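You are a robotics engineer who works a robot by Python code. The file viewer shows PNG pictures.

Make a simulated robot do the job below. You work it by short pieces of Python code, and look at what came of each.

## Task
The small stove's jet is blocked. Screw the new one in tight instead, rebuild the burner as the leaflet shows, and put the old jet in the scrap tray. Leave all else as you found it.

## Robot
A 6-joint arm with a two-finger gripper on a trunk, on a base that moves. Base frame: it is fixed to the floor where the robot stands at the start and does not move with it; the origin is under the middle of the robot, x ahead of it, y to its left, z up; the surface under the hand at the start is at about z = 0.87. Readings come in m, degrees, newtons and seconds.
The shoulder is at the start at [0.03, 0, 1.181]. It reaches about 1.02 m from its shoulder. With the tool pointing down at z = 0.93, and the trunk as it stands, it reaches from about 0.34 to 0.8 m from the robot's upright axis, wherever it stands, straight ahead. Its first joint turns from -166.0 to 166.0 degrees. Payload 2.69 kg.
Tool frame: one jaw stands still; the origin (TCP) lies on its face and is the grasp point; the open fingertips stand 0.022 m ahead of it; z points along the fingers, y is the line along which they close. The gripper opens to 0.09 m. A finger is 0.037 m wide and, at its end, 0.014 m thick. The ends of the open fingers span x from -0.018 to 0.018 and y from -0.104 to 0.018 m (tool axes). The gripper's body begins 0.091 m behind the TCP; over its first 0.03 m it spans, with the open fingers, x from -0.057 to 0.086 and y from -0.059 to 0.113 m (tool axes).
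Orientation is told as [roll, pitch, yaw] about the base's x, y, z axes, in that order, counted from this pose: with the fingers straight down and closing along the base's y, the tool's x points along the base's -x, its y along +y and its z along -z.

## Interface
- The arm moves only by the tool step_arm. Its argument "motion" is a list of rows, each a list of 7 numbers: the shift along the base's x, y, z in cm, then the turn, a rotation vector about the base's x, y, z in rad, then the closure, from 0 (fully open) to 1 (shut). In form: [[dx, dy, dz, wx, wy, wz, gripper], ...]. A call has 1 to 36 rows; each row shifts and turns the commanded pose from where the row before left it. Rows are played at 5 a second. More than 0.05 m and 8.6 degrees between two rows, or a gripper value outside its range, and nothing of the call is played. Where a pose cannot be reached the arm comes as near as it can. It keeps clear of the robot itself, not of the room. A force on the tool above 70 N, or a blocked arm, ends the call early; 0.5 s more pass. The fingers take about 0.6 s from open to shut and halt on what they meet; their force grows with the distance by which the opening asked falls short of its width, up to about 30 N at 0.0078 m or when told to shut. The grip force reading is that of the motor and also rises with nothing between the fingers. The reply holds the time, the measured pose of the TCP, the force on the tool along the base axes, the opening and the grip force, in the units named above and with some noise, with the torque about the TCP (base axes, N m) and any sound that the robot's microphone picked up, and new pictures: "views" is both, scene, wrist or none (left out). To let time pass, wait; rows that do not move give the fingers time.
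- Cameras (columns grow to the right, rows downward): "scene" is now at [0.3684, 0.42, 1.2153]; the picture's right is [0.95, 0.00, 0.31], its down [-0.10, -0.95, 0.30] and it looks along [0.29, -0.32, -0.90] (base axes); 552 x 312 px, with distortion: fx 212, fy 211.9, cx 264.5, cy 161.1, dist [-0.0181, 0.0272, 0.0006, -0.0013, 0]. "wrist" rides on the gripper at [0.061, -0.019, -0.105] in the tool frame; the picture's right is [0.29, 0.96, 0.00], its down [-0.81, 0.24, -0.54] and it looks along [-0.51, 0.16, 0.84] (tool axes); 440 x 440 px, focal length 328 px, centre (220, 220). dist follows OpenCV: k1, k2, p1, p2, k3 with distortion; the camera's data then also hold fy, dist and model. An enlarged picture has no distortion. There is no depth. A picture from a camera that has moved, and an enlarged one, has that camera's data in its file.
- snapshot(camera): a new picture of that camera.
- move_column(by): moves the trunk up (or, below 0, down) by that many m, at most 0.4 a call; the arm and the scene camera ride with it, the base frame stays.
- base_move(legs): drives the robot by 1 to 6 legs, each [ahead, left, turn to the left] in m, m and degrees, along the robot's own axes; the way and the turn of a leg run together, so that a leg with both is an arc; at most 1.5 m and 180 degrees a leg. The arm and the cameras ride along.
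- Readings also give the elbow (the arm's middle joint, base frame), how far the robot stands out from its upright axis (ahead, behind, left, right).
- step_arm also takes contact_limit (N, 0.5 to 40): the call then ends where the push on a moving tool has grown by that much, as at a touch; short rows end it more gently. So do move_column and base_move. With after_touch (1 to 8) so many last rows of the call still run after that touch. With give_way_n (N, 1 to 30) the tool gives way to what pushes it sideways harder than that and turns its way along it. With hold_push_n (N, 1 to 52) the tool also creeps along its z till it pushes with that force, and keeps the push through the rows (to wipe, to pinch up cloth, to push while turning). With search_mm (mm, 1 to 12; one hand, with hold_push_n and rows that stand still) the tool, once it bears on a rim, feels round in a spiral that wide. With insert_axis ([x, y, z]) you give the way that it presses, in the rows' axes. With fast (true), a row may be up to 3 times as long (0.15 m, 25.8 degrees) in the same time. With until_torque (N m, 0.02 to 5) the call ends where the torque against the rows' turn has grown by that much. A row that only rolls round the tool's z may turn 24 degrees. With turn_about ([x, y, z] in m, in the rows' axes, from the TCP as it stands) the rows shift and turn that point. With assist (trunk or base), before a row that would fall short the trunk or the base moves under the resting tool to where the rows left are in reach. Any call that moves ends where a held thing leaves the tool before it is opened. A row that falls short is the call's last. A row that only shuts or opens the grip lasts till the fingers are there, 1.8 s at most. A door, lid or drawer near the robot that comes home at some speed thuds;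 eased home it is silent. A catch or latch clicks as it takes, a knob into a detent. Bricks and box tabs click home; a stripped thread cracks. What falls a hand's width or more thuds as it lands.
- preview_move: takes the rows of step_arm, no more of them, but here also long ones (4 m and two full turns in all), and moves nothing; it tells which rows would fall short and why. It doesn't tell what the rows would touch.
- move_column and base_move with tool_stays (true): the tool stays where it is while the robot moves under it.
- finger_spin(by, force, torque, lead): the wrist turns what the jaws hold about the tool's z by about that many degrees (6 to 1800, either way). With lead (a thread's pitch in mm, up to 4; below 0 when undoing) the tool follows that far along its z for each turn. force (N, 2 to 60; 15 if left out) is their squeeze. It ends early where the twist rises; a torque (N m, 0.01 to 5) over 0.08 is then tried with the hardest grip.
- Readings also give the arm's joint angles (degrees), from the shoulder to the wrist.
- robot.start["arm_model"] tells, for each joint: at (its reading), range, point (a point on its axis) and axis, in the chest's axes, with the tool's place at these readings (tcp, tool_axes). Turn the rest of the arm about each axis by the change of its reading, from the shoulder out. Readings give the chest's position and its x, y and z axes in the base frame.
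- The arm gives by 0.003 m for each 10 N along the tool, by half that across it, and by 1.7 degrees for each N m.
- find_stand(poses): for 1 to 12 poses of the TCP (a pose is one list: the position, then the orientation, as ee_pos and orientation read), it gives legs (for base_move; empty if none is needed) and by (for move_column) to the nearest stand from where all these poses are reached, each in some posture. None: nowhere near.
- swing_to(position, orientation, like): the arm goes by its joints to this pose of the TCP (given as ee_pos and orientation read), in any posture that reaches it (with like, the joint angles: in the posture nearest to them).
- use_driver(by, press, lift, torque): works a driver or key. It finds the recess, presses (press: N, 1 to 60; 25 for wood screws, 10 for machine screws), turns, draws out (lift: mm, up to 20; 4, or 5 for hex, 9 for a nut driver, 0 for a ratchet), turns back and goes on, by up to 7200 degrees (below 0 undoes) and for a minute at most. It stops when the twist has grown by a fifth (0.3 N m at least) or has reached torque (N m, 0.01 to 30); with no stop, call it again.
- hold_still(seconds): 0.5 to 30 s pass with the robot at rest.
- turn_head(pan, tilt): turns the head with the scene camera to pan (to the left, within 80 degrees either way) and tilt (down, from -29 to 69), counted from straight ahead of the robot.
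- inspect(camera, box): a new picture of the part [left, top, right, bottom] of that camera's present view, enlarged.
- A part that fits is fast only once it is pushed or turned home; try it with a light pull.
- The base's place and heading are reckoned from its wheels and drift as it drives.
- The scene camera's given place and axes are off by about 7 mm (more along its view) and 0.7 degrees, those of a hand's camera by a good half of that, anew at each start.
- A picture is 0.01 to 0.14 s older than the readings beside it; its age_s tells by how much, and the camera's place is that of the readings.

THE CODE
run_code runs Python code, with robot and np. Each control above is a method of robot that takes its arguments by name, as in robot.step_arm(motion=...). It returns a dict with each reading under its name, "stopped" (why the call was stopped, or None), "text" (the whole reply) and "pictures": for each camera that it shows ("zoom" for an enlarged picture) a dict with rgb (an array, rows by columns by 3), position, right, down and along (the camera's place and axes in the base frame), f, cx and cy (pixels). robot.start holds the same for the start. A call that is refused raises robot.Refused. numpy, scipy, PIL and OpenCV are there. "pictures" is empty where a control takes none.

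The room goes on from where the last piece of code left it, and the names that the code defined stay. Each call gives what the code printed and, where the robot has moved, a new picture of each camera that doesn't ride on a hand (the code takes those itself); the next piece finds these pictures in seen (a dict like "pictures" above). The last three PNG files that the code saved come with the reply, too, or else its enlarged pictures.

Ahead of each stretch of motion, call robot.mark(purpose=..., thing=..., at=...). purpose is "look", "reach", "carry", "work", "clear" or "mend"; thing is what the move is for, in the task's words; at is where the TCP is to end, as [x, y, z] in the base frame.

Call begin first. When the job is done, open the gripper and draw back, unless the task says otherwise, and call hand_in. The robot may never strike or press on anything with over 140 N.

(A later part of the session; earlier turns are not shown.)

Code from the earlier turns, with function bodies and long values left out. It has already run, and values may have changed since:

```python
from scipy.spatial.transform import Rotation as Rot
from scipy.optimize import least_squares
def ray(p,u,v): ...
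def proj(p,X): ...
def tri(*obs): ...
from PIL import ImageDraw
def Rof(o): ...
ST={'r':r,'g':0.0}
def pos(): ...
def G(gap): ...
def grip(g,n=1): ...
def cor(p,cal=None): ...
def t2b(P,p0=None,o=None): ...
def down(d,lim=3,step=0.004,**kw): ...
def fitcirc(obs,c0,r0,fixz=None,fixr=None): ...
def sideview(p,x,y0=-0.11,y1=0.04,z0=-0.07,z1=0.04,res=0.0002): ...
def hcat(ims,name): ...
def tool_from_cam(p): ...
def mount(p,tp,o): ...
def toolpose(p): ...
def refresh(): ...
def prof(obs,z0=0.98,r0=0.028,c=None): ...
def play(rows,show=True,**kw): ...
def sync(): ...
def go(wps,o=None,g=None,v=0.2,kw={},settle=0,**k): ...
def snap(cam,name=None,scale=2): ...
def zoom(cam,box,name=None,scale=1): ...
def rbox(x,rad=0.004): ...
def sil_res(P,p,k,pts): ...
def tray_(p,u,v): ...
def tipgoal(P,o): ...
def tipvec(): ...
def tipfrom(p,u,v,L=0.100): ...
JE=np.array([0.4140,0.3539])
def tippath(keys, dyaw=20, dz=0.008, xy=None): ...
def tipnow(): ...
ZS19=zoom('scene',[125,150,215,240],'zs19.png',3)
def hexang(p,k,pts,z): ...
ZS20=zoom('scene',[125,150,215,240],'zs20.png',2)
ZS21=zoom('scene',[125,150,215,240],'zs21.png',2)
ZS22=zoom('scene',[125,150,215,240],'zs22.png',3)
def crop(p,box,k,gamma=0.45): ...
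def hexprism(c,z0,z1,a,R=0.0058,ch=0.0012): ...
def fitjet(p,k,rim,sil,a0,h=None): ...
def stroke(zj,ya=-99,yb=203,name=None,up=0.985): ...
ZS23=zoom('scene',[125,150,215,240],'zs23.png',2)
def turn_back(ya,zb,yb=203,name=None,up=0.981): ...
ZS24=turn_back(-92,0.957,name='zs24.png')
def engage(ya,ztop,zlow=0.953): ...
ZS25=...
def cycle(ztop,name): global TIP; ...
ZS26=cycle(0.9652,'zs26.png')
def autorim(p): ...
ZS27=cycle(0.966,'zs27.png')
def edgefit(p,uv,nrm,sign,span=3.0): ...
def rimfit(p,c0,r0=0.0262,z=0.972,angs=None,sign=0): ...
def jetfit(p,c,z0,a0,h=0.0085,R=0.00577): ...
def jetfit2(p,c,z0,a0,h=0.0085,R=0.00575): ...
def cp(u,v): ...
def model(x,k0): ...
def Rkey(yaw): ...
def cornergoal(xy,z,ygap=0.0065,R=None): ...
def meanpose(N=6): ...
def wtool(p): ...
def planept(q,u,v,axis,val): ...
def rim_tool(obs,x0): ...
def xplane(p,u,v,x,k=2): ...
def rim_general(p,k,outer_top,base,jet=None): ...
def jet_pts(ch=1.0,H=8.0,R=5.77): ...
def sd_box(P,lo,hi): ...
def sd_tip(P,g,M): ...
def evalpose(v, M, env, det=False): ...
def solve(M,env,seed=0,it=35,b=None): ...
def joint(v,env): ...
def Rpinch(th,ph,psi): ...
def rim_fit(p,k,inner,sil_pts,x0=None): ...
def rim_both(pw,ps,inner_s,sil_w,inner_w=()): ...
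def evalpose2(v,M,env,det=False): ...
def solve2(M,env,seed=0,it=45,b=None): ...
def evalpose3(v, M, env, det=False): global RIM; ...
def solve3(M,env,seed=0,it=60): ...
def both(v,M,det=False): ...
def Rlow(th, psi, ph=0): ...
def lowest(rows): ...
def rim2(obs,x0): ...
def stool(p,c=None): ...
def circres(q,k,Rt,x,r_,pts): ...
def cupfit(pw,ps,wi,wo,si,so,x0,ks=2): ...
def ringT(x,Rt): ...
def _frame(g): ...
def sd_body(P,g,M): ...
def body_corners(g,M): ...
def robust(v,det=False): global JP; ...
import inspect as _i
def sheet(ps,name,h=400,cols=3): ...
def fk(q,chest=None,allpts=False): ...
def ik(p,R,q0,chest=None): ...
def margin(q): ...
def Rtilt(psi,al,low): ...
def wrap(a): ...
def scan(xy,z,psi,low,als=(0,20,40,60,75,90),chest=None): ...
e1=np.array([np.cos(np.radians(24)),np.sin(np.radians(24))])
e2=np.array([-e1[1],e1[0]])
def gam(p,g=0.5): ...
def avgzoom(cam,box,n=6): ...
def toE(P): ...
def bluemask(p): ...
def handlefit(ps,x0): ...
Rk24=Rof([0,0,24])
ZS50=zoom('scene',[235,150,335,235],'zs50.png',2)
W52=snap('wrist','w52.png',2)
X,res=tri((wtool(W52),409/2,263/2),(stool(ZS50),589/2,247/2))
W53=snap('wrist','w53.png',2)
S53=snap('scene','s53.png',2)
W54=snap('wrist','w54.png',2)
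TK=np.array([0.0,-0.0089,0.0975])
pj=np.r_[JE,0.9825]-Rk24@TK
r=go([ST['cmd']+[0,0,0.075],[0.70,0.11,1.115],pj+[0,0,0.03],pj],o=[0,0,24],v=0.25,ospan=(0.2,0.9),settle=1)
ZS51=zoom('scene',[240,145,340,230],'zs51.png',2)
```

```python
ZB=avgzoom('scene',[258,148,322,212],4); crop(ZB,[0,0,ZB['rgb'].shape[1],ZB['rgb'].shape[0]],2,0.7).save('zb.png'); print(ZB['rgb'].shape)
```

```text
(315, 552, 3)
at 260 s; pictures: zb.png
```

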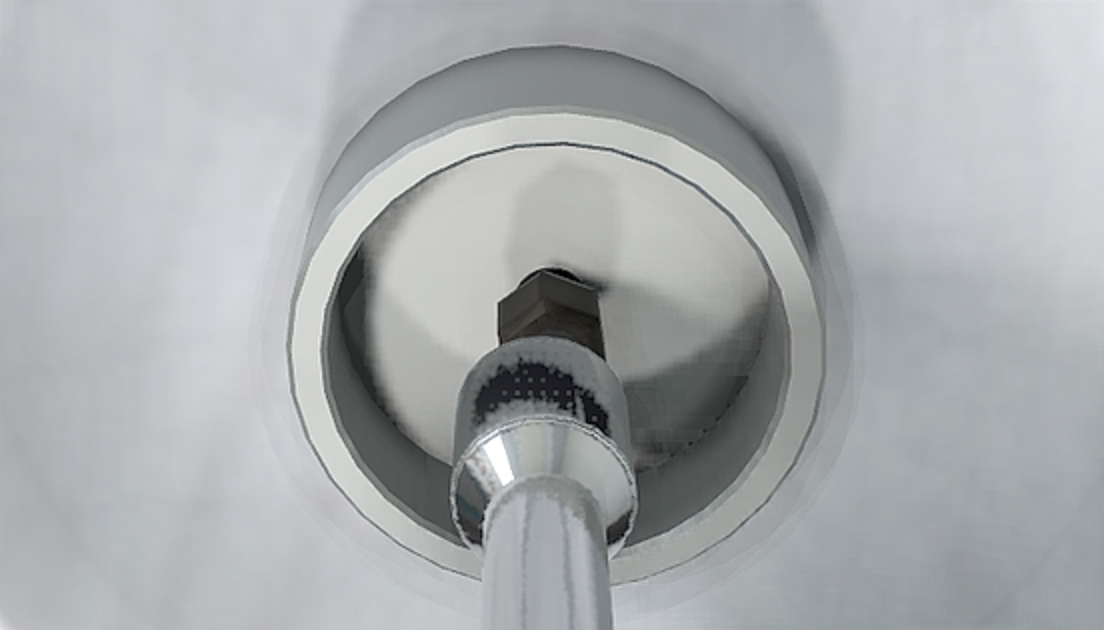

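```python
def cres(q,c,r_,pts,n=(0,0,1.),k=2):
    n=np.array(n,float); n/=np.linalg.norm(n); a=np.cross(n,[1,0.1,0.05]); a/=np.linalg.norm(a); b=np.cross(n,a)
    out=[]
    for u,v in pts:
        o,d=ray(q,u/k,v/k); t=((np.array(c)-o)@n)/(d@n); out.append((np.linalg.norm(o+d*t-c)-r_)*1000)
    return np.array(out)
q=stool(ZB)
rin=[(555,143),(480,153),(400,197),(345,262),(323,345),(332,420),(385,502),(440,540),(650,535),(720,492),(775,415),(791,340),(775,265),(720,197),(640,155)]
s=least_squares(lambda x:cres(q,x,0.0222,rin),[0,-0.009,0.11],x_scale=1e-3); print('rim',s.x,s.fun.round(2)); rimB=s.x
mo=[(540,337),(500,346),(470,372),(580,343),(610,367)]; sh=[(540,418),(500,427),(465,457),(451,500),(460,535),(585,427),(620,455),(637,498),(630,530)]
s=least_squares(lambda x:np.r_[cres(q,[x[0],-0.0089,x[1]],x[3],mo),cres(q,[x[0],-0.0089,x[2]],x[3],sh)],[0,0.0975,0.08,0.0075],x_scale=1e-3); print('socket x,zmouth,zsh,r',s.x,s.fun.round(2))
# shank edges -> lean in x
for u,v in [((484+607)/2,520),((483+612)/2,625)]:
    o,d=ray(q,u/2,v/2); print(o+d*(-0.0089-o[1])/d[1])
q1=stool(ZS51)
for u,v in [((500+594)/2,440),((498+602)/2,552)]:
    o,d=ray(q1,u/2,v/2); print(o+d*(-0.0089-o[1])/d[1])
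print('rim in base',t2b(rimB,ZB['tcp'],ZB['o']))
```

```text
rim [-0.0043 -0.0114  0.1056] [-0.19 -0.11 -0.32 -0.27 -0.29  0.12  0.53  0.67 -0.72 -0.54 -0.23  0.23  0.56  0.39  0.06]
socket x,zmouth,zsh,r [-0.0027  0.0898  0.0749  0.0075] [-0.05 -0.06 -0.18  0.19  0.07  0.04  0.07 -0.02  0.04  0.11 -0.01 -0.11 -0.03 -0.06]
[-0.0028 -0.0089  0.0719]
[-0.0026 -0.0089  0.0572]
[-0.0027 -0.0089  0.0666]
[-0.0026 -0.0089  0.0476]
rim in base [0.4171 0.3542 0.9772]
at 260 s; pictures: none, as the robot has not moved
```

```python
def camrot(q,w):
    q=dict(q); Rc=np.stack([q['right'],q['down'],q['along']],1); q['right'],q['down'],q['along']=(Rc@Rot.from_rotvec(w).as_matrix()).T; return q
def circpts(c,r_,n,A):
    n=np.array(n,float); n/=np.linalg.norm(n); a=np.array([1.,0,0]); a=a-n*(a@n); a/=np.linalg.norm(a); b=np.cross(n,a)
    return np.array(c)+r_*(np.cos(A)[:,None]*a+np.sin(A)[:,None]*b)
def edges(p,q,c,r_,n,degs,span=3,sign=0):
    A=np.radians(degs); uv=proj(q,circpts(c,r_,n,A)); n_=proj(q,circpts(c,r_+1e-3,n,A))-uv; n_/=np.linalg.norm(n_,axis=1)[:,None]
    E,st=edgefit(p,uv,n_,sign,span); return E[st>4]
def rimtool(p,q,c0,n=(0,0,1.),degs=None,r_=0.0222,sign=0,spans=(5,2.5)):
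    degs=np.r_[-55:236:5] if degs is None else degs; c=np.array(c0,float)
    for sp in spans:
        E=edges(p,q,c,r_,n,degs,sp,sign)
        s=least_squares(lambda x:cres(q,x,r_,E,n,1),c,x_scale=1e-3,loss='cauchy',f_scale=0.15); c=s.x
    return c,np.median(np.abs(s.fun)),E
def draw(p,items,name,k=2,g=0.7):
    im=crop(p,[0,0,p['rgb'].shape[1],p['rgb'].shape[0]],k,g); d=ImageDraw.Draw(im)
    for uv,col in items:
        for u,v in np.atleast_2d(uv): d.ellipse([u*k-1.2,v*k-1.2,u*k+1.2,v*k+1.2],fill=col)
    im.save(name)
A=np.radians(np.arange(0,360,4.))
for w in [0,0.01,0.02,-0.01,-0.02]:
    q=camrot(stool(ZB),[w,0,0])
    s=least_squares(lambda x:np.r_[cres(q,[x[0],-0.0089,x[1]],x[3],mo),cres(q,[x[0],-0.0089,x[2]],x[3],sh)],[0,0.0975,0.08,0.0075],x_scale=1e-3)
    s0=least_squares(lambda x:cres(q,x,0.0222,rin),[0,-0.009,0.11],x_scale=1e-3)
    c,m,E=rimtool(ZB,q,s0.x); print(w,'socket',s.x,'rim',c,m,'rim z base',ZB['tcp'][2]-c[2])
draw(ZB,[(E,'red'),(proj(q,circpts(c,0.0262,[0,0,1],A)),'lime')],'zb.png')
```

```text
0 socket [-0.0027  0.0898  0.0749  0.0075] rim [-0.0044 -0.0112  0.1047] 0.053083196522349385 rim z base 0.9779828527996178
0.01 socket [-0.0028  0.0938  0.0784  0.0076] rim [-0.0043 -0.0095  0.1057] 0.04909331945912934 rim z base 0.9769794417678868
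0.02 socket [-0.0028  0.0979  0.0819  0.0078] rim [-0.0043 -0.0079  0.1068] 0.05208809447822607 rim z base 0.9758982546364317
-0.01 socket [-0.0027  0.086   0.0716  0.0074] rim [-0.0045 -0.0129  0.1038] 0.07071381086385178 rim z base 0.9788869803452244
-0.02 socket [-0.0026  0.1047  0.0683  0.0074] rim [-0.0045 -0.0146  0.1028] 0.08749127011971336 rim z base 0.9798757907443076
at 260 s; pictures: zb.png
```

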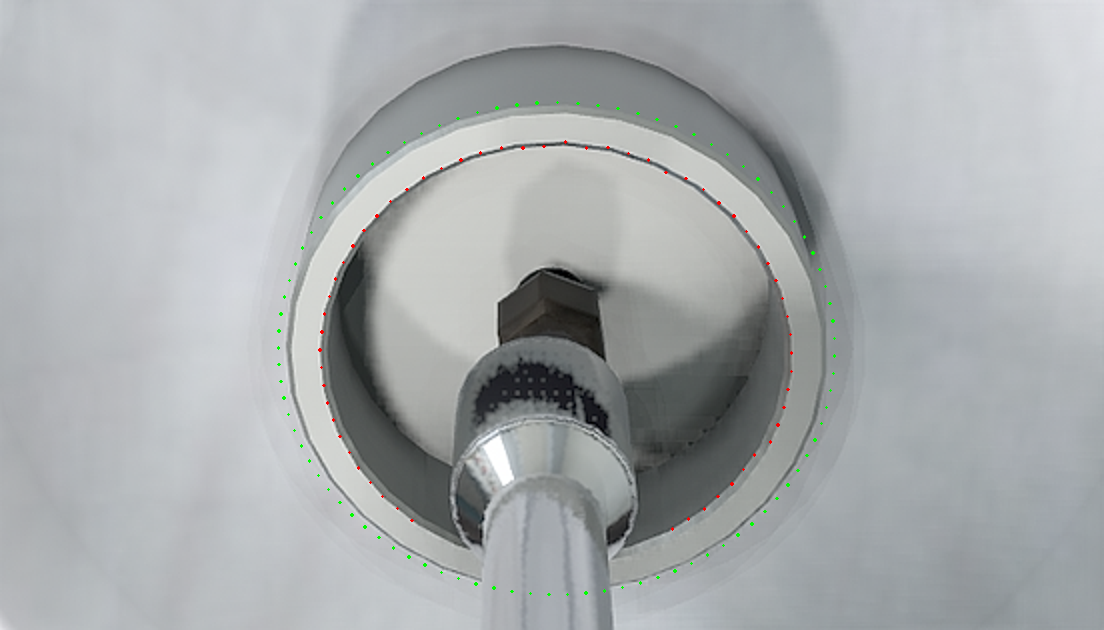

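```python
SK=np.array([-0.0028,-0.0089,0.0979]); WC=[0.02,0,0]
def meas(name=None,box=[258,148,322,212],c0=None,degs=None,k=2,n=2):
    p=avgzoom('scene',box,n); q=camrot(stool(p),WC); R=Rof(p['o']); nz=R.T@[0,0,-1.]
    if c0 is None: c0=R.T@(np.r_[RIMB,0.972]-p['tcp'])
    # circle angles counted from tool x towards tool y
    c,m,E=rimtool(p,q,c0,nz,degs,r_=0.0228,spans=(12,5,2.5))
    d=R@(SK-c)   # mouth from rim centre, base axes
    print('mouth from cup centre: e1 %.1f  e2 %.1f  above floor %.1f mm  (res %.2f)'%(d[:2]@e1*1000,d[:2]@e2*1000,(d[2]+0.014)*1000,m),'rim base',(p['tcp']+R@c).round(4))
    if name: draw(p,[(E,'red'),(proj(q,circpts(SK-[0,0,0.016],0.0078,[0,0,1],A)),'cyan'),(proj(q,circpts(SK,0.0078,[0,0,1],A[8:38])),'cyan')],name,k)
    p['q']=q; p['c']=c; p['d']=d; return p
RIMB=np.array([0.4170,0.3550])
m0=meas(); RIMB=(m0['tcp']+Rof(m0['o'])@m0['c'])[:2]
robot.mark(purpose='reach',thing='old jet, with the socket',at=[0.4125,0.3615,1.057])
dxy=-m0['d'][:2]
go([ST['cmd']+[*dxy,-0.004],ST['cmd']+[*dxy,-0.008]],v=0.03,settle=1)
m1=meas('m1.png')
```

```text
mouth from cup centre: e1 -1.7  e2 1.3  above floor 27.8 mm  (res 0.06) rim base [0.4168 0.3554 0.971 ]
t: 260.6 | ee_pos: [0.412, 0.3629, 1.0723] | orientation: [0.0, 0.0, 23.9] | wrist_force: [-0.1, -0.5, -1.1] | wrist_torque: [0.01, -0.04, -0.02] | finger_gap: 0.0167 | finger_force: 30.1 | joint angles: [-43.6, 26.1, 0.0, 104.8, 0.0, 49.0, 19.7]
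   > joints allow a turn about the tool's z of: [150.0, -190.0]
  cmd [0.4125 0.3615 1.072 ] cam pose [0.4128 0.3622 1.0727] [-0.0882 -0.022  23.9377]
mouth from cup centre: e1 0.4  e2 0.7  above floor 19.1 mm  (res 0.05) rim base [0.419  0.3543 0.9697]
at 261 s; pictures: scene, m1.png
```

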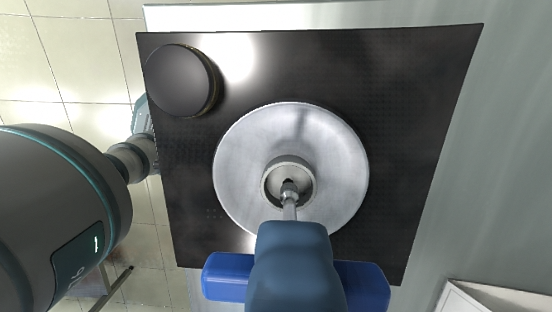

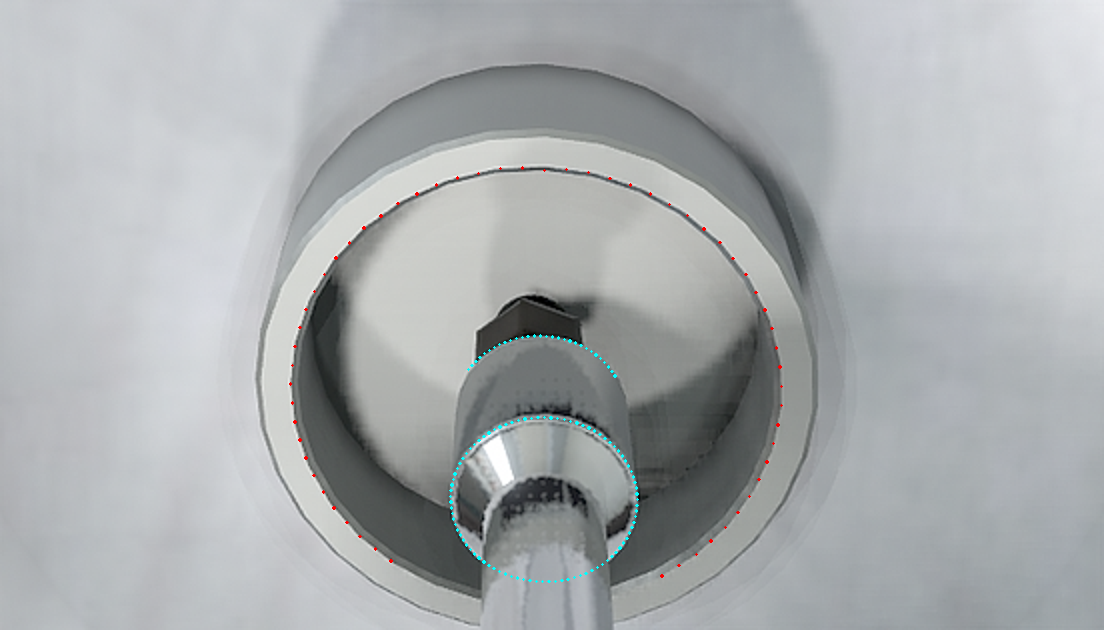

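```python
E1=np.r_[e1,0]; E2=np.r_[e2,0]; EZ=np.array([0,0,1.])
dxy=-m1['d'][:2]
r=go([ST['cmd']+[*dxy,-0.004],ST['cmd']+[*dxy,-0.0172]],v=0.02,blend=0.002,kw=dict(contact_limit=3))
m2=meas('m2.png')
```

```text
t: 262.5 | ee_pos: [0.4123, 0.3613, 1.0569] | orientation: [0.2, 0.2, 23.9] | wrist_force: [-1.2, 1.3, -1.6] | wrist_torque: [0.09, 0.06, 0.01] | finger_gap: 0.0167 | finger_force: 29.7 | joint angles: [-43.3, 27.3, 0.0, 105.8, 0.3, 46.8, 19.2] | stopped: stopped in row 6: the force on the tool changed by as much as was asked; the commanded pose now lies on the row's line, as far along as the tool got
   > joints allow a turn about the tool's z of: [150.0, -190.0]
   > stopped in row 6: the force on the tool changed by as much as was asked; the commanded pose now lies on the row's line, as far along as the tool got
  cmd [0.4123 0.3613 1.0569] cam pose [0.4117 0.362  1.0572] [ 0.1136  0.0449 23.8479]
mouth from cup centre: e1 -0.1  e2 -0.3  above floor 2.5 mm  (res 0.06) rim base [0.4176 0.3555 0.9707]
at 262 s; pictures: scene, m2.png
```

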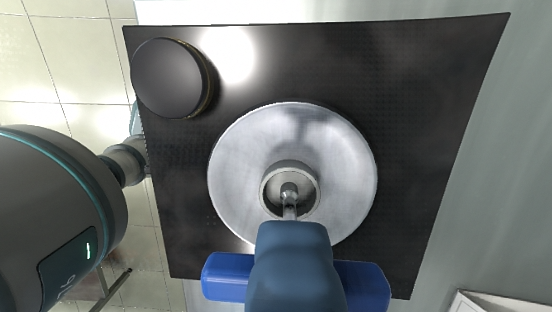

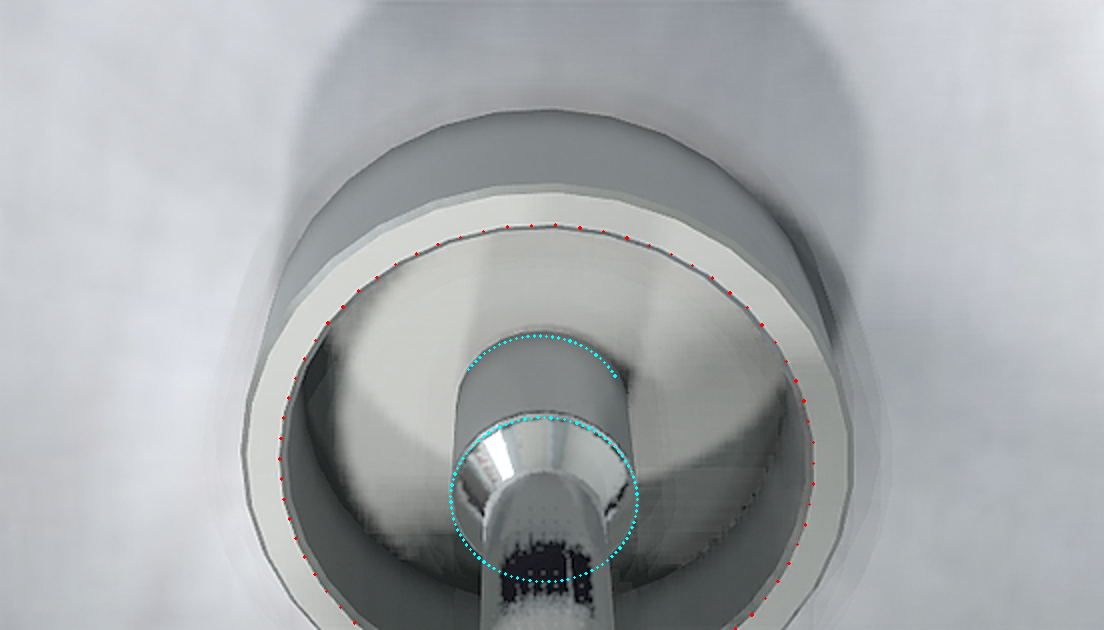

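```python
TK=np.array([0.0,-0.0089,0.0979]); PSI=114
K={'x':-1.0,'y':0.0,'h':2.5,'al':0.0}
def krows(keys,dl=3.0,da=4.0,psi=None,low='-y'):
    # keys: (x along the tip's heading, h up, tilt[, y sideways]) of the socket's mouth, mm and degrees
    psi=PSI if psi is None else psi
    s=np.array([np.cos(np.radians(psi)),np.sin(np.radians(psi)),0]); t=np.cross(s,EZ)
    def pose(v): R=Rtilt(psi,v[2],low); return (s*v[0]+EZ*v[1]+t*v[3])/1000-R@TK,R
    v0=np.array([K['x'],K['h'],K['al'],K['y']]); p,R=pose(v0); rows=[]
    for k_ in keys:
        v1=np.array(list(k_)+([v0[3]] if len(k_)==3 else []),float)
        N=max(1,int(np.ceil(max(np.linalg.norm((v1-v0)[[0,1,3]])/dl,abs(v1[2]-v0[2])/da)-1e-6)))
        for i in range(1,N+1):
            pn,Rn=pose(v0+(v1-v0)*i/N); rows.append([*((pn-p)*100),*Rot.from_matrix(Rn@R.T).as_rotvec(),ST['g']]); p,R=pn,Rn
        v0=v1
    K.update(x=v0[0],h=v0[1],al=v0[2],y=v0[3]); return rows
def still(n): return [[0,0,0,0,0,0,ST['g']]]*n
def tipload(r):
    R=Rof(r['orientation']); a=R@TK; t=np.array(r['wrist_torque']); f=np.cross(t,a)/(a@a); return 'tip side load (e1,e2,z) %.1f %.1f %.1f'%(f@E1,f@E2,f[2])
robot.mark(purpose='work',thing='old jet: lever it out of its hole with the socket',at=[0.418,0.35,1.06])
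r=play(krows([(2.3,2.5,8)],da=2.7)+still(2)); print(tipload(r))
m3=meas('m3.png')
```

```text
t: 263.5 | ee_pos: [0.4172, 0.3507, 1.0578] | orientation: [7.5, 0.1, 23.8] | wrist_force: [0.8, -1.5, 0.5] | wrist_torque: [-0.16, 0.02, 0.01] | finger_gap: 0.0167 | finger_force: 29.6 | joint angles: [-38.9, 26.1, 0.0, 108.1, 10.6, 44.2, 7.6]
   > mean force: [-0.35, -0.89, 0.07]
   > joints allow a turn about the tool's z of: [160.0, -180.0]
tip side load (e1,e2,z) -0.9 -1.4 -0.1
mouth from cup centre: e1 0.2  e2 0.9  above floor 2.9 mm  (res 0.05) rim base [0.4164 0.354  0.9707]
at 264 s; pictures: scene, m3.png
```

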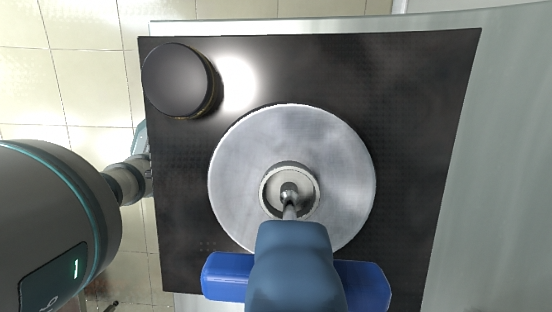

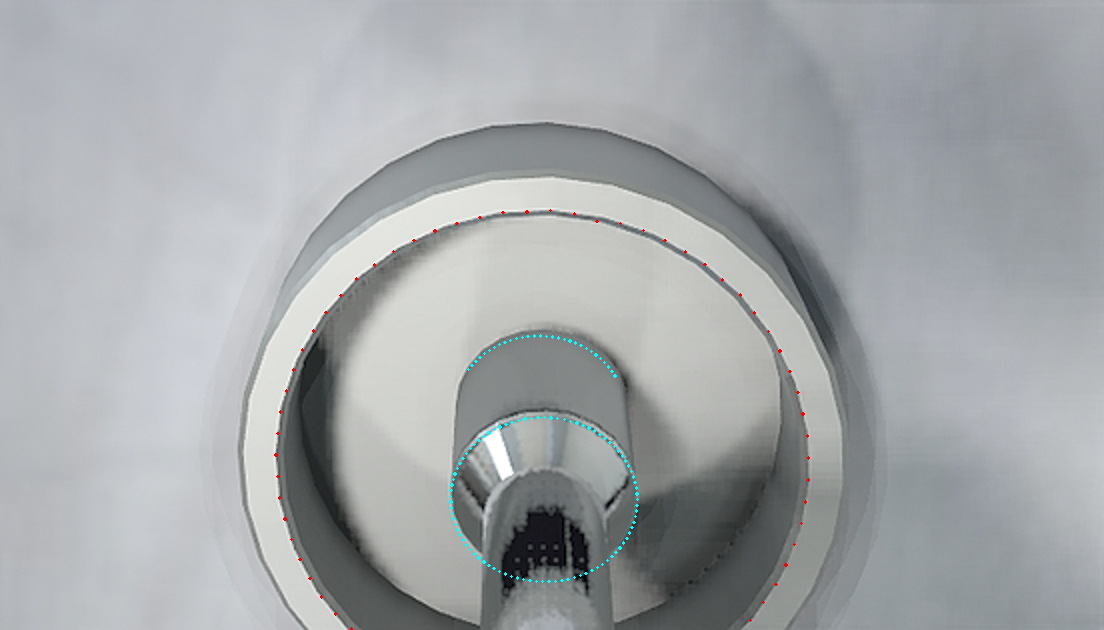

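```python
r=play(krows([(3.3,6.5,9)],dl=1.2)+still(2)); print(tipload(r))
m4=meas('m4.png')
```

```text
t: 264.8 | ee_pos: [0.4187, 0.3504, 1.0617] | orientation: [8.5, 0.3, 24.0] | wrist_force: [-0.1, -1.9, -0.4] | wrist_torque: [-0.21, -0.07, 0.01] | finger_gap: 0.0167 | finger_force: 29.4 | joint angles: [-38.4, 25.8, 0.0, 108.0, 11.8, 44.8, 6.2]
   > mean force: [0.24, -2.07, -0.9]
   > joints allow a turn about the tool's z of: [160.0, -170.0]
tip side load (e1,e2,z) -0.2 -2.2 -0.1
mouth from cup centre: e1 0.2  e2 1.7  above floor 6.5 mm  (res 0.04) rim base [0.4164 0.3549 0.9703]
at 265 s; pictures: scene, m4.png
```

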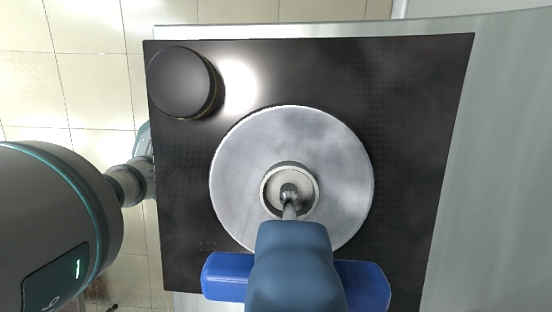

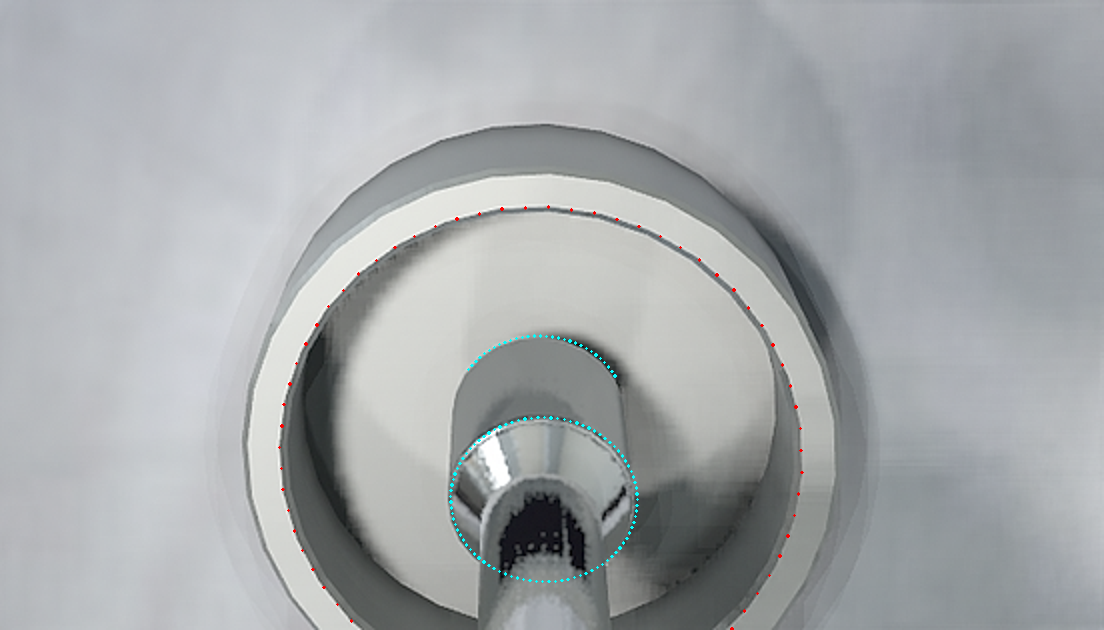

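```python
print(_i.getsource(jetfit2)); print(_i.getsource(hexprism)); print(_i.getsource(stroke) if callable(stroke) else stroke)
for n in ['ZS14','ZS15','ZS16','ZS17','ZS18','ZS18b','ZS19','ZS20','ZS21','ZS22','ZS23','ZS24','ZS25','ZS26','ZS27','ZS27b']:
    p=globals()[n]; print(n,p['tcp'].round(4),p['o'].round(1),p['rgb'].shape,round(p['f']))
sheet([gam(p,0.6) for p in [ZS19,ZS20,ZS21,ZS22,ZS23,ZS24,ZS25,ZS26,ZS27]],'sheet1.png',h=300,cols=3)
```

```text
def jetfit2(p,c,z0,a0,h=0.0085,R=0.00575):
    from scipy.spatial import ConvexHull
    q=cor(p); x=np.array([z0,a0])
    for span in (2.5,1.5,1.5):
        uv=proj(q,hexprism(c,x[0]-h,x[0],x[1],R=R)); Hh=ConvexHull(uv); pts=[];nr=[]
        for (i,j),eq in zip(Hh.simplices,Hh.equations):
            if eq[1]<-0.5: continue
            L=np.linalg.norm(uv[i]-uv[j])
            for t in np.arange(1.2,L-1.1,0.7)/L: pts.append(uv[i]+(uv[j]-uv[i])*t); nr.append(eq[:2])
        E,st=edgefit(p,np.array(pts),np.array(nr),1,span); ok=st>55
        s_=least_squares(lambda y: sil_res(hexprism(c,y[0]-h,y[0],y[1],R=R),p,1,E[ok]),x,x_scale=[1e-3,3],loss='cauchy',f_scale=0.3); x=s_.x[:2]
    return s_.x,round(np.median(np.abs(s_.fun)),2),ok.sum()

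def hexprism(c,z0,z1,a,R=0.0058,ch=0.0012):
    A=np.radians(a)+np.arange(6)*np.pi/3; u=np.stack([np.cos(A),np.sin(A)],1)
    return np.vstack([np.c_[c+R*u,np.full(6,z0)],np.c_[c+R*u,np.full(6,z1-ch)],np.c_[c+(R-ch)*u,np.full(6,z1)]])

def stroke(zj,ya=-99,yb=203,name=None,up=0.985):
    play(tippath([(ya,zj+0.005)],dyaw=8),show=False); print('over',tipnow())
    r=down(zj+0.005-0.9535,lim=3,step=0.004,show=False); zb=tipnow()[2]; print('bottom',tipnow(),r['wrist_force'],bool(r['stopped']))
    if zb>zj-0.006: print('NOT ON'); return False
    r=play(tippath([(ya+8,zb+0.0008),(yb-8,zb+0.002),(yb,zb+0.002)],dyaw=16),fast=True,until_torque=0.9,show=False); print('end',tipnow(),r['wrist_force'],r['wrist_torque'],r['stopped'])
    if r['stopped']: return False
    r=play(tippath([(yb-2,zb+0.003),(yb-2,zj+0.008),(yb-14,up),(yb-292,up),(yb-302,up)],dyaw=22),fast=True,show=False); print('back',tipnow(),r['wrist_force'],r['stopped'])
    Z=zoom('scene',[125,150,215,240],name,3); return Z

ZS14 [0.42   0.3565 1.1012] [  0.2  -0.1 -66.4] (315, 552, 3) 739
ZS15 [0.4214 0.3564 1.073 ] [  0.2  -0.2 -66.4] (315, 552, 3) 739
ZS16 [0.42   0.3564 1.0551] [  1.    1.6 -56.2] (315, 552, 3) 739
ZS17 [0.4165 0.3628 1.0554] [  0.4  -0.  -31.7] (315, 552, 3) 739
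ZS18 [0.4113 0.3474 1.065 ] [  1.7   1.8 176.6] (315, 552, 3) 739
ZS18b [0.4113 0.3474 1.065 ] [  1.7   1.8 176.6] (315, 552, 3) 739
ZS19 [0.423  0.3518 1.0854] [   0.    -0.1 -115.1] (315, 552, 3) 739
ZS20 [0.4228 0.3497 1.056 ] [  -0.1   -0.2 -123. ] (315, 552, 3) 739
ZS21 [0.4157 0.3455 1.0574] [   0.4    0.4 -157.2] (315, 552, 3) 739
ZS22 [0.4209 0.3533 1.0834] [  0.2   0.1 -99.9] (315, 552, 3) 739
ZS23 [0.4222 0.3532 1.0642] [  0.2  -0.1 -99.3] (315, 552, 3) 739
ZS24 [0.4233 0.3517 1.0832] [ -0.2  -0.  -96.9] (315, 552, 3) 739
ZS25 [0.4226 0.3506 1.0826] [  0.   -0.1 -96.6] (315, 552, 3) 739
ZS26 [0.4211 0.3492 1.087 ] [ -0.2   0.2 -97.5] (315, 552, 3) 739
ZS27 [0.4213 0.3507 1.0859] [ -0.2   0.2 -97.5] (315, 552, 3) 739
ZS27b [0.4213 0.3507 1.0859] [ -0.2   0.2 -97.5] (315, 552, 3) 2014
at 265 s; pictures: sheet1.png
```

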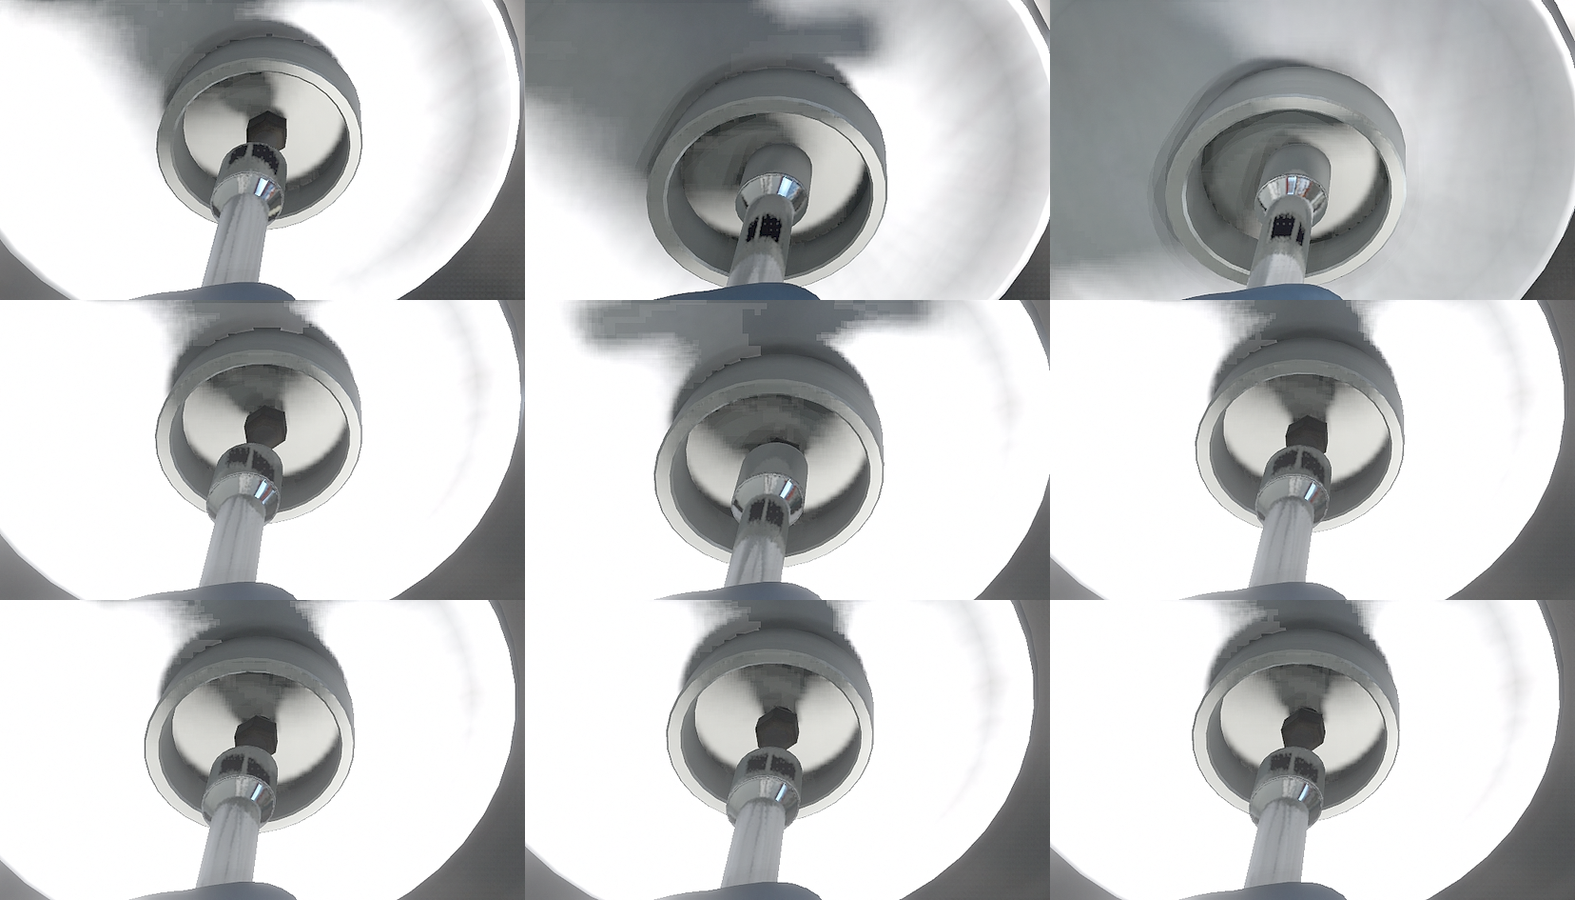

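```python
for n,z0 in [('ZS14',0.9664),('ZS19',0.967),('ZS22',0.968),('ZS24',0.969),('ZS25',0.970),('ZS26',0.9705),('ZS27',0.9705),('ZS27b',0.9705)]:
    p=globals()[n]; best=None
    q=cor(p)
    for dx in (-0.002,0,0.002):
        for dy in (-0.002,0,0.002):
            try:
                c,rr,m=rimfit(p,JE+[dx,dy],r0=0.0226)
                if abs(rr-0.0226)<0.0007 and (best is None or m<best[2]): best=(c,rr,m)
            except Exception as e: pass
    c,rr,m=best; out=[]
    for a0 in (0,15,30,45):
        try: out.append(jetfit2(p,c,z0,a0))
        except Exception as e: pass
    out.sort(key=lambda o:o[1]-o[2]*0.002); print(n,c.round(4),round(rr,4),round(m,2),[(o[0].round(4).tolist(),o[1],o[2]) for o in out[:2]])
hcat([crop(p,[240,100,320,175],4,0.6) for p in [ZS22,ZS24,ZS25,ZS26,ZS27]],'cmp.png')
```

```text
ZS14 [0.4137 0.3536] 0.0225 0.11 [([0.9657, -36.4778], np.float64(0.09), np.int64(103)), ([0.9657, 23.5383], np.float64(0.1), np.int64(103))]
ZS19 [0.4141 0.355 ] 0.0226 0.06 [([0.9674, 28.3054], np.float64(0.1), np.int64(76)), ([0.9674, 28.3398], np.float64(0.1), np.int64(76))]
ZS22 [0.4138 0.3546] 0.0224 0.07 [([0.9678, -10.1885], np.float64(0.1), np.int64(100)), ([0.9678, -10.1722], np.float64(0.1), np.int64(100))]
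ZS24 [0.4138 0.3544] 0.0225 0.08 [([0.969, 48.2158], np.float64(0.1), np.int64(72)), ([0.969, 48.2114], np.float64(0.11), np.int64(72))]
ZS25 [0.4139 0.3544] 0.0225 0.07 [([0.9697, -10.1898], np.float64(0.1), np.int64(76)), ([0.9697, 49.7788], np.float64(0.1), np.int64(76))]
ZS26 [0.414  0.3543] 0.0225 0.07 [([0.9693, -7.7525], np.float64(0.49), np.int64(96)), ([0.9693, -7.7655], np.float64(0.49), np.int64(96))]
ZS27 [0.4138 0.3544] 0.0224 0.07 [([0.9701, 47.5604], np.float64(0.8), np.int64(89)), ([0.9698, 42.8916], np.float64(0.79), np.int64(80))]
numpy/_core/fromnumeric.py:3860: RuntimeWarning: Mean of empty slice.
  return _methods._mean(a, axis=axis, dtype=dtype,
numpy/_core/_methods.py:144: RuntimeWarning: invalid value encountered in scalar divide
  ret = ret.dtype.type(ret / rcount)
ZS27b [0.4162 0.356 ] 0.0227 0.03 [([0.9684, 19.531], np.float64(0.24), np.int64(6)), ([0.9705, 0.0], np.float64(nan), np.int64(0))]
at 265 s; pictures: cmp.png
```

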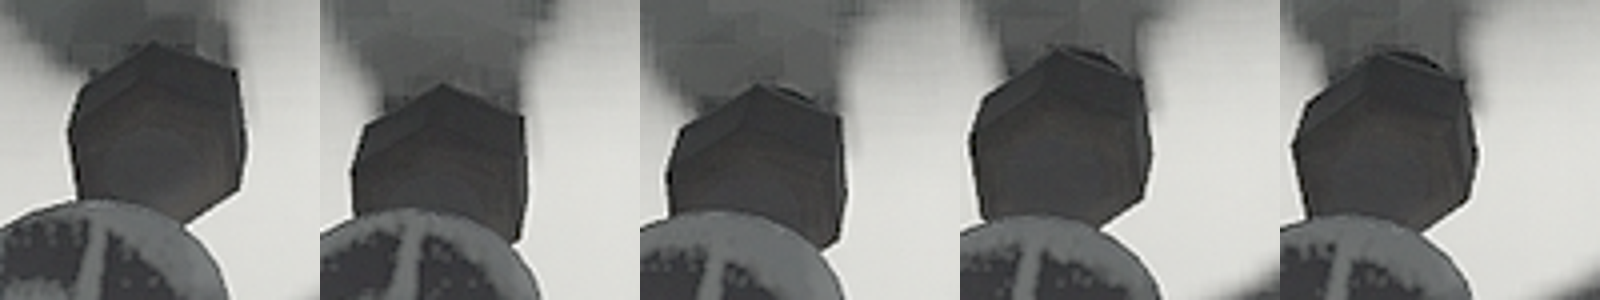

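```python
r=play(krows([(2.4,3.0,11),(2.0,3.4,20)],dl=2,da=2.3)+still(2),until_torque=0.35); print(tipload(r))
m5=meas('m5.png')
```

```text
t: 266.5 | ee_pos: [0.4243, 0.3327, 1.0563] | orientation: [19.8, 0.2, 24.2] | wrist_force: [-2.8, 2.1, -0.3] | wrist_torque: [0.02, 0.13, 0.02] | finger_gap: 0.0167 | finger_force: 30.4 | joint angles: [-31.1, 26.0, 0.0, 111.0, 29.0, 44.3, -14.3]
   > mean force: [-2.13, 1.69, 0.64]
   > joints allow a turn about the tool's z of: [180.0, -150.0]
tip side load (e1,e2,z) -1.1 0.7 0.2
mouth from cup centre: e1 0.4  e2 1.8  above floor 4.3 mm  (res 0.03) rim base [0.4161 0.3555 0.9706]
at 267 s; pictures: scene, m5.png
```

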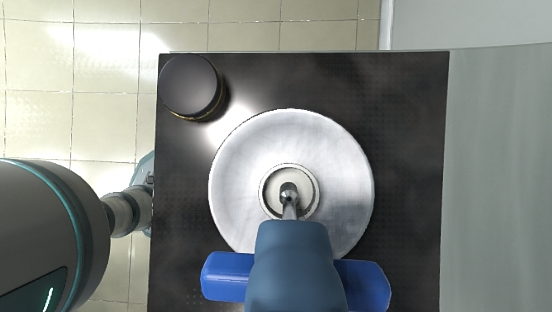

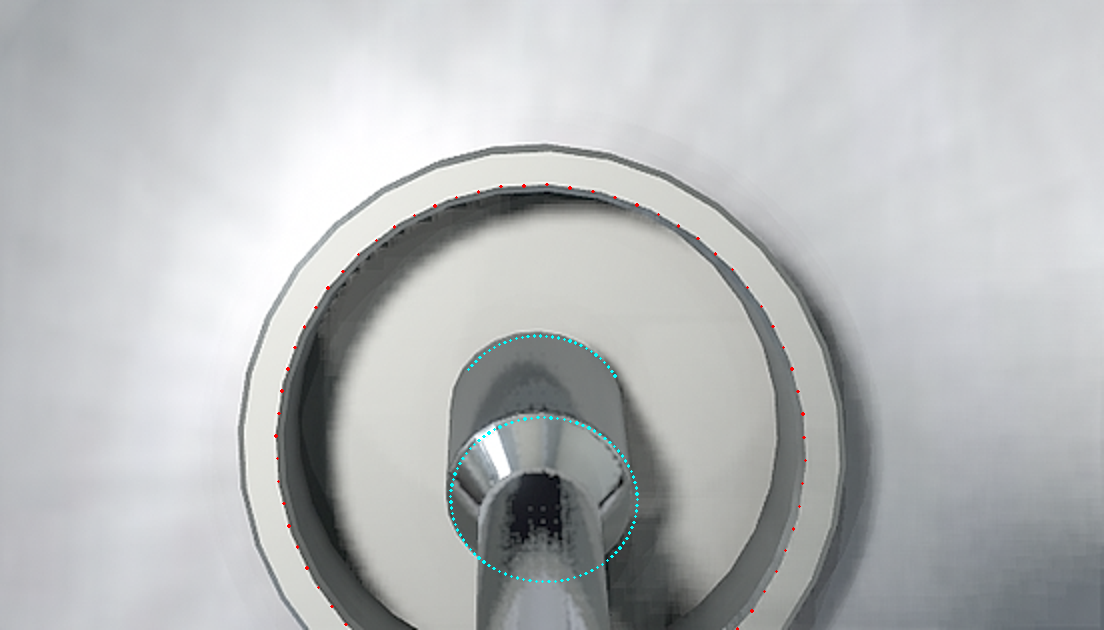

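```python
from scipy.spatial import ConvexHull
def rimB(p,q,z=0.972,r_=0.0226):
    best=None
    for dx in (-0.003,0,0.003):
        for dy in (-0.003,0,0.003):
            try:
                c,m,E=rimtool(p,q,np.r_[JE+[dx,dy],z],(0,0,1.),np.r_[0:360:4],r_=r_,spans=(8,4,2))
                res=np.abs(cres(q,c,r_,E,(0,0,1.),1)); sc=(res<0.15).sum()
                if best is None or sc>best[0]: best=(sc,c,m,E)
            except Exception as e: pass
    return best
ims=[]
for n in ['ZS14','ZS19','ZS22','ZS24','ZS25','ZS26','ZS27']:
    p=globals()[n]; q=cor(p); sc,c,m,E=rimB(p,q); print(n,sc,c.round(4),round(m,3))
    uv=proj(q,[c-[0,0,0.008]])[0]; b=[int(uv[0]-32),int(uv[1]-32),int(uv[0]+32),int(uv[1]+32)]
    im=crop(p,b,6,0.55); d=ImageDraw.Draw(im)
    for dz,col in [(0.014,'red'),(0.012,'orange'),(0.010,'yellow'),(0.008,'lime')]:
        P=(proj(q,circpts(c-[0,0,dz],0.0058 if dz<0.014 else 0.003,[0,0,1],np.radians(np.arange(0,360,6.))))-b[:2])*6
        for u,v in P: d.ellipse([u-1,v-1,u+1,v+1],fill=col)
    ims.append(im)
hcat(ims[:4],'c1.png'); hcat(ims[4:],'c2.png')
```

```text
ZS14 56 [0.4131 0.3535 0.9707] 0.105
ZS19 56 [0.4135 0.3555 0.9709] 0.092
ZS22 59 [0.4132 0.3549 0.9706] 0.084
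ZS24 61 [0.4132 0.3547 0.9707] 0.083
ZS25 62 [0.4134 0.3547 0.9709] 0.086
ZS26 57 [0.4136 0.3545 0.9709] 0.081
ZS27 57 [0.4132 0.3548 0.9705] 0.085
at 267 s; pictures: c1.png, c2.png
```

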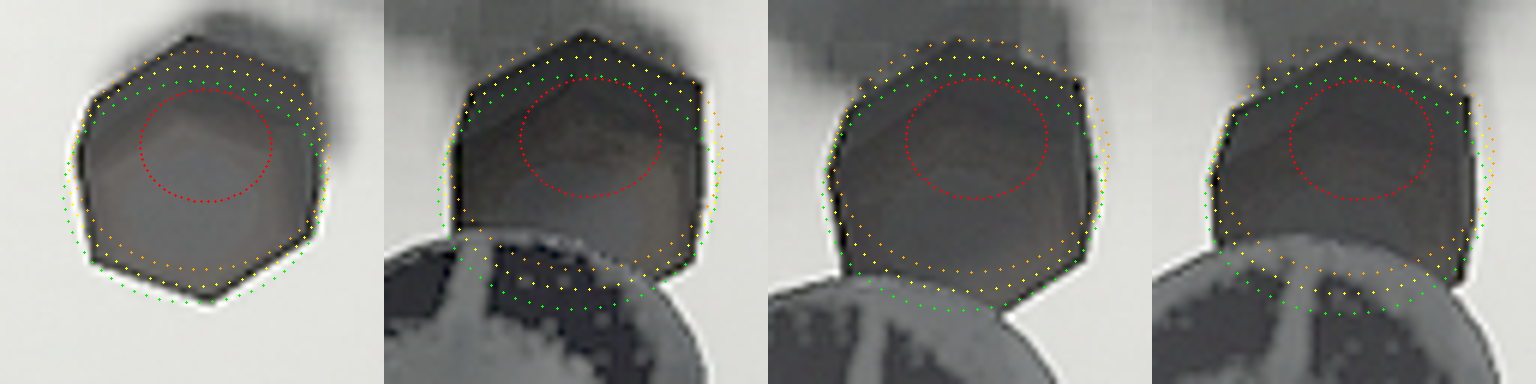

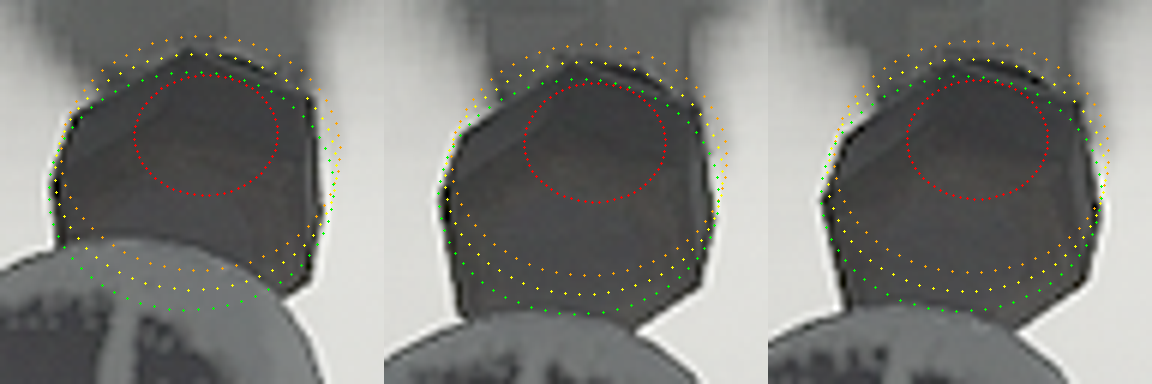

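```python
TP=np.array([0.0003,-0.0087,0.0979])
def turnrows(keys,step=16,dl=6.0):
    # keys: (turn in degrees about the upright key, shift [mm] as base vector), each relative to the one before
    R=ST['cmdR'].copy() if 'R' not in PLN else PLN['R']; rows=[]
    for dy,sh in keys:
        sh=np.array(sh,float); N=max(1,int(np.ceil(max(abs(dy)/step,np.linalg.norm(sh)/dl)-1e-6)))
        for i in range(N):
            Rz=Rot.from_euler('z',dy/N,degrees=True).as_matrix(); Rn=Rz@R
            rows.append([*((sh/N/1000+R@TP-Rn@TP)*100),0,0,np.radians(dy/N),ST['g']]); R=Rn
    PLN.clear(); return rows
PLN={}
def meas(name=None,d0=None,box=[258,148,322,212],degs=None,k=2,n=2):
    p=avgzoom('scene',box,n); q=camrot(stool(p),WC); R=Rof(p['o']); nz=R.T@[0,0,-1.]
    if d0 is None: d0=(K['x']*E2+K['y']*E1+(K['h']-14)*EZ)/1000
    c0=SK-R.T@np.array(d0); best=None; degs=np.r_[-55:236:5] if degs is None else degs
    for dx,dy in [(0,0),(.002,0),(-.002,0),(0,.002),(0,-.002)]:
        try: c,m,E=rimtool(p,q,c0+[dx,dy,0],nz,degs,r_=0.0228,spans=(10,5,2.5))
        except Exception: continue
        sc=(np.abs(cres(q,c,0.0228,E,nz,1))<0.12).sum()-np.linalg.norm(c-c0)*500
        if best is None or sc>best[0]: best=(sc,c,m,E)
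    _,c,m,E=best; d=R@(SK-c)
    print('mouth from cup centre: e1 %.1f  e2 %.1f  above floor %.1f mm  (res %.2f)'%(d[:2]@e1*1000,d[:2]@e2*1000,(d[2]+0.014)*1000,m),'rim base',(p['tcp']+R@c).round(4))
    if name: draw(p,[(E,'red'),(proj(q,circpts(SK-[0,0,0.016],0.0078,[0,0,1],A)),'cyan'),(proj(q,circpts(SK,0.0078,[0,0,1],A[8:38])),'cyan')],name,k)
    p['q']=q; p['c']=c; p['d']=d; return p
robot.mark(purpose='work',thing='old jet: unscrew',at=[0.417,0.346,1.058])
rows=krows([(0.4,2.7,0,-0.4)],da=5); PLN['R']=Rof([0,0,24])
rows+=turnrows([(8,[0,0,0]),(163,[0,0,0.5]),(8,[0,0,0])])
r=play(rows+still(2),fast=True,until_torque=0.9); print(tipload(r))
K.update(x=0,y=0,h=3.2); m6=meas('m6.png')
```

```text
t: 270.7 | ee_pos: [0.418, 0.346, 1.0569] | orientation: [-0.1, -0.3, -156.9] | wrist_force: [-2.1, 1.6, -1.1] | wrist_torque: [0.11, 0.14, 0.03] | finger_gap: 0.0167 | finger_force: 29.9 | joint angles: [-41.6, 26.7, 0.0, 106.7, 0.3, 46.7, -161.7]
   > mean force: [-1.06, 0.95, -1.17]
   > joints allow a turn about the tool's z of: [330.0, -10.0]
tip side load (e1,e2,z) -0.9 1.6 0.2
mouth from cup centre: e1 -0.6  e2 -0.8  above floor 5.0 mm  (res 0.09) rim base [0.4116 0.3535 0.9683]
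at 271 s; pictures: scene, m6.png
```

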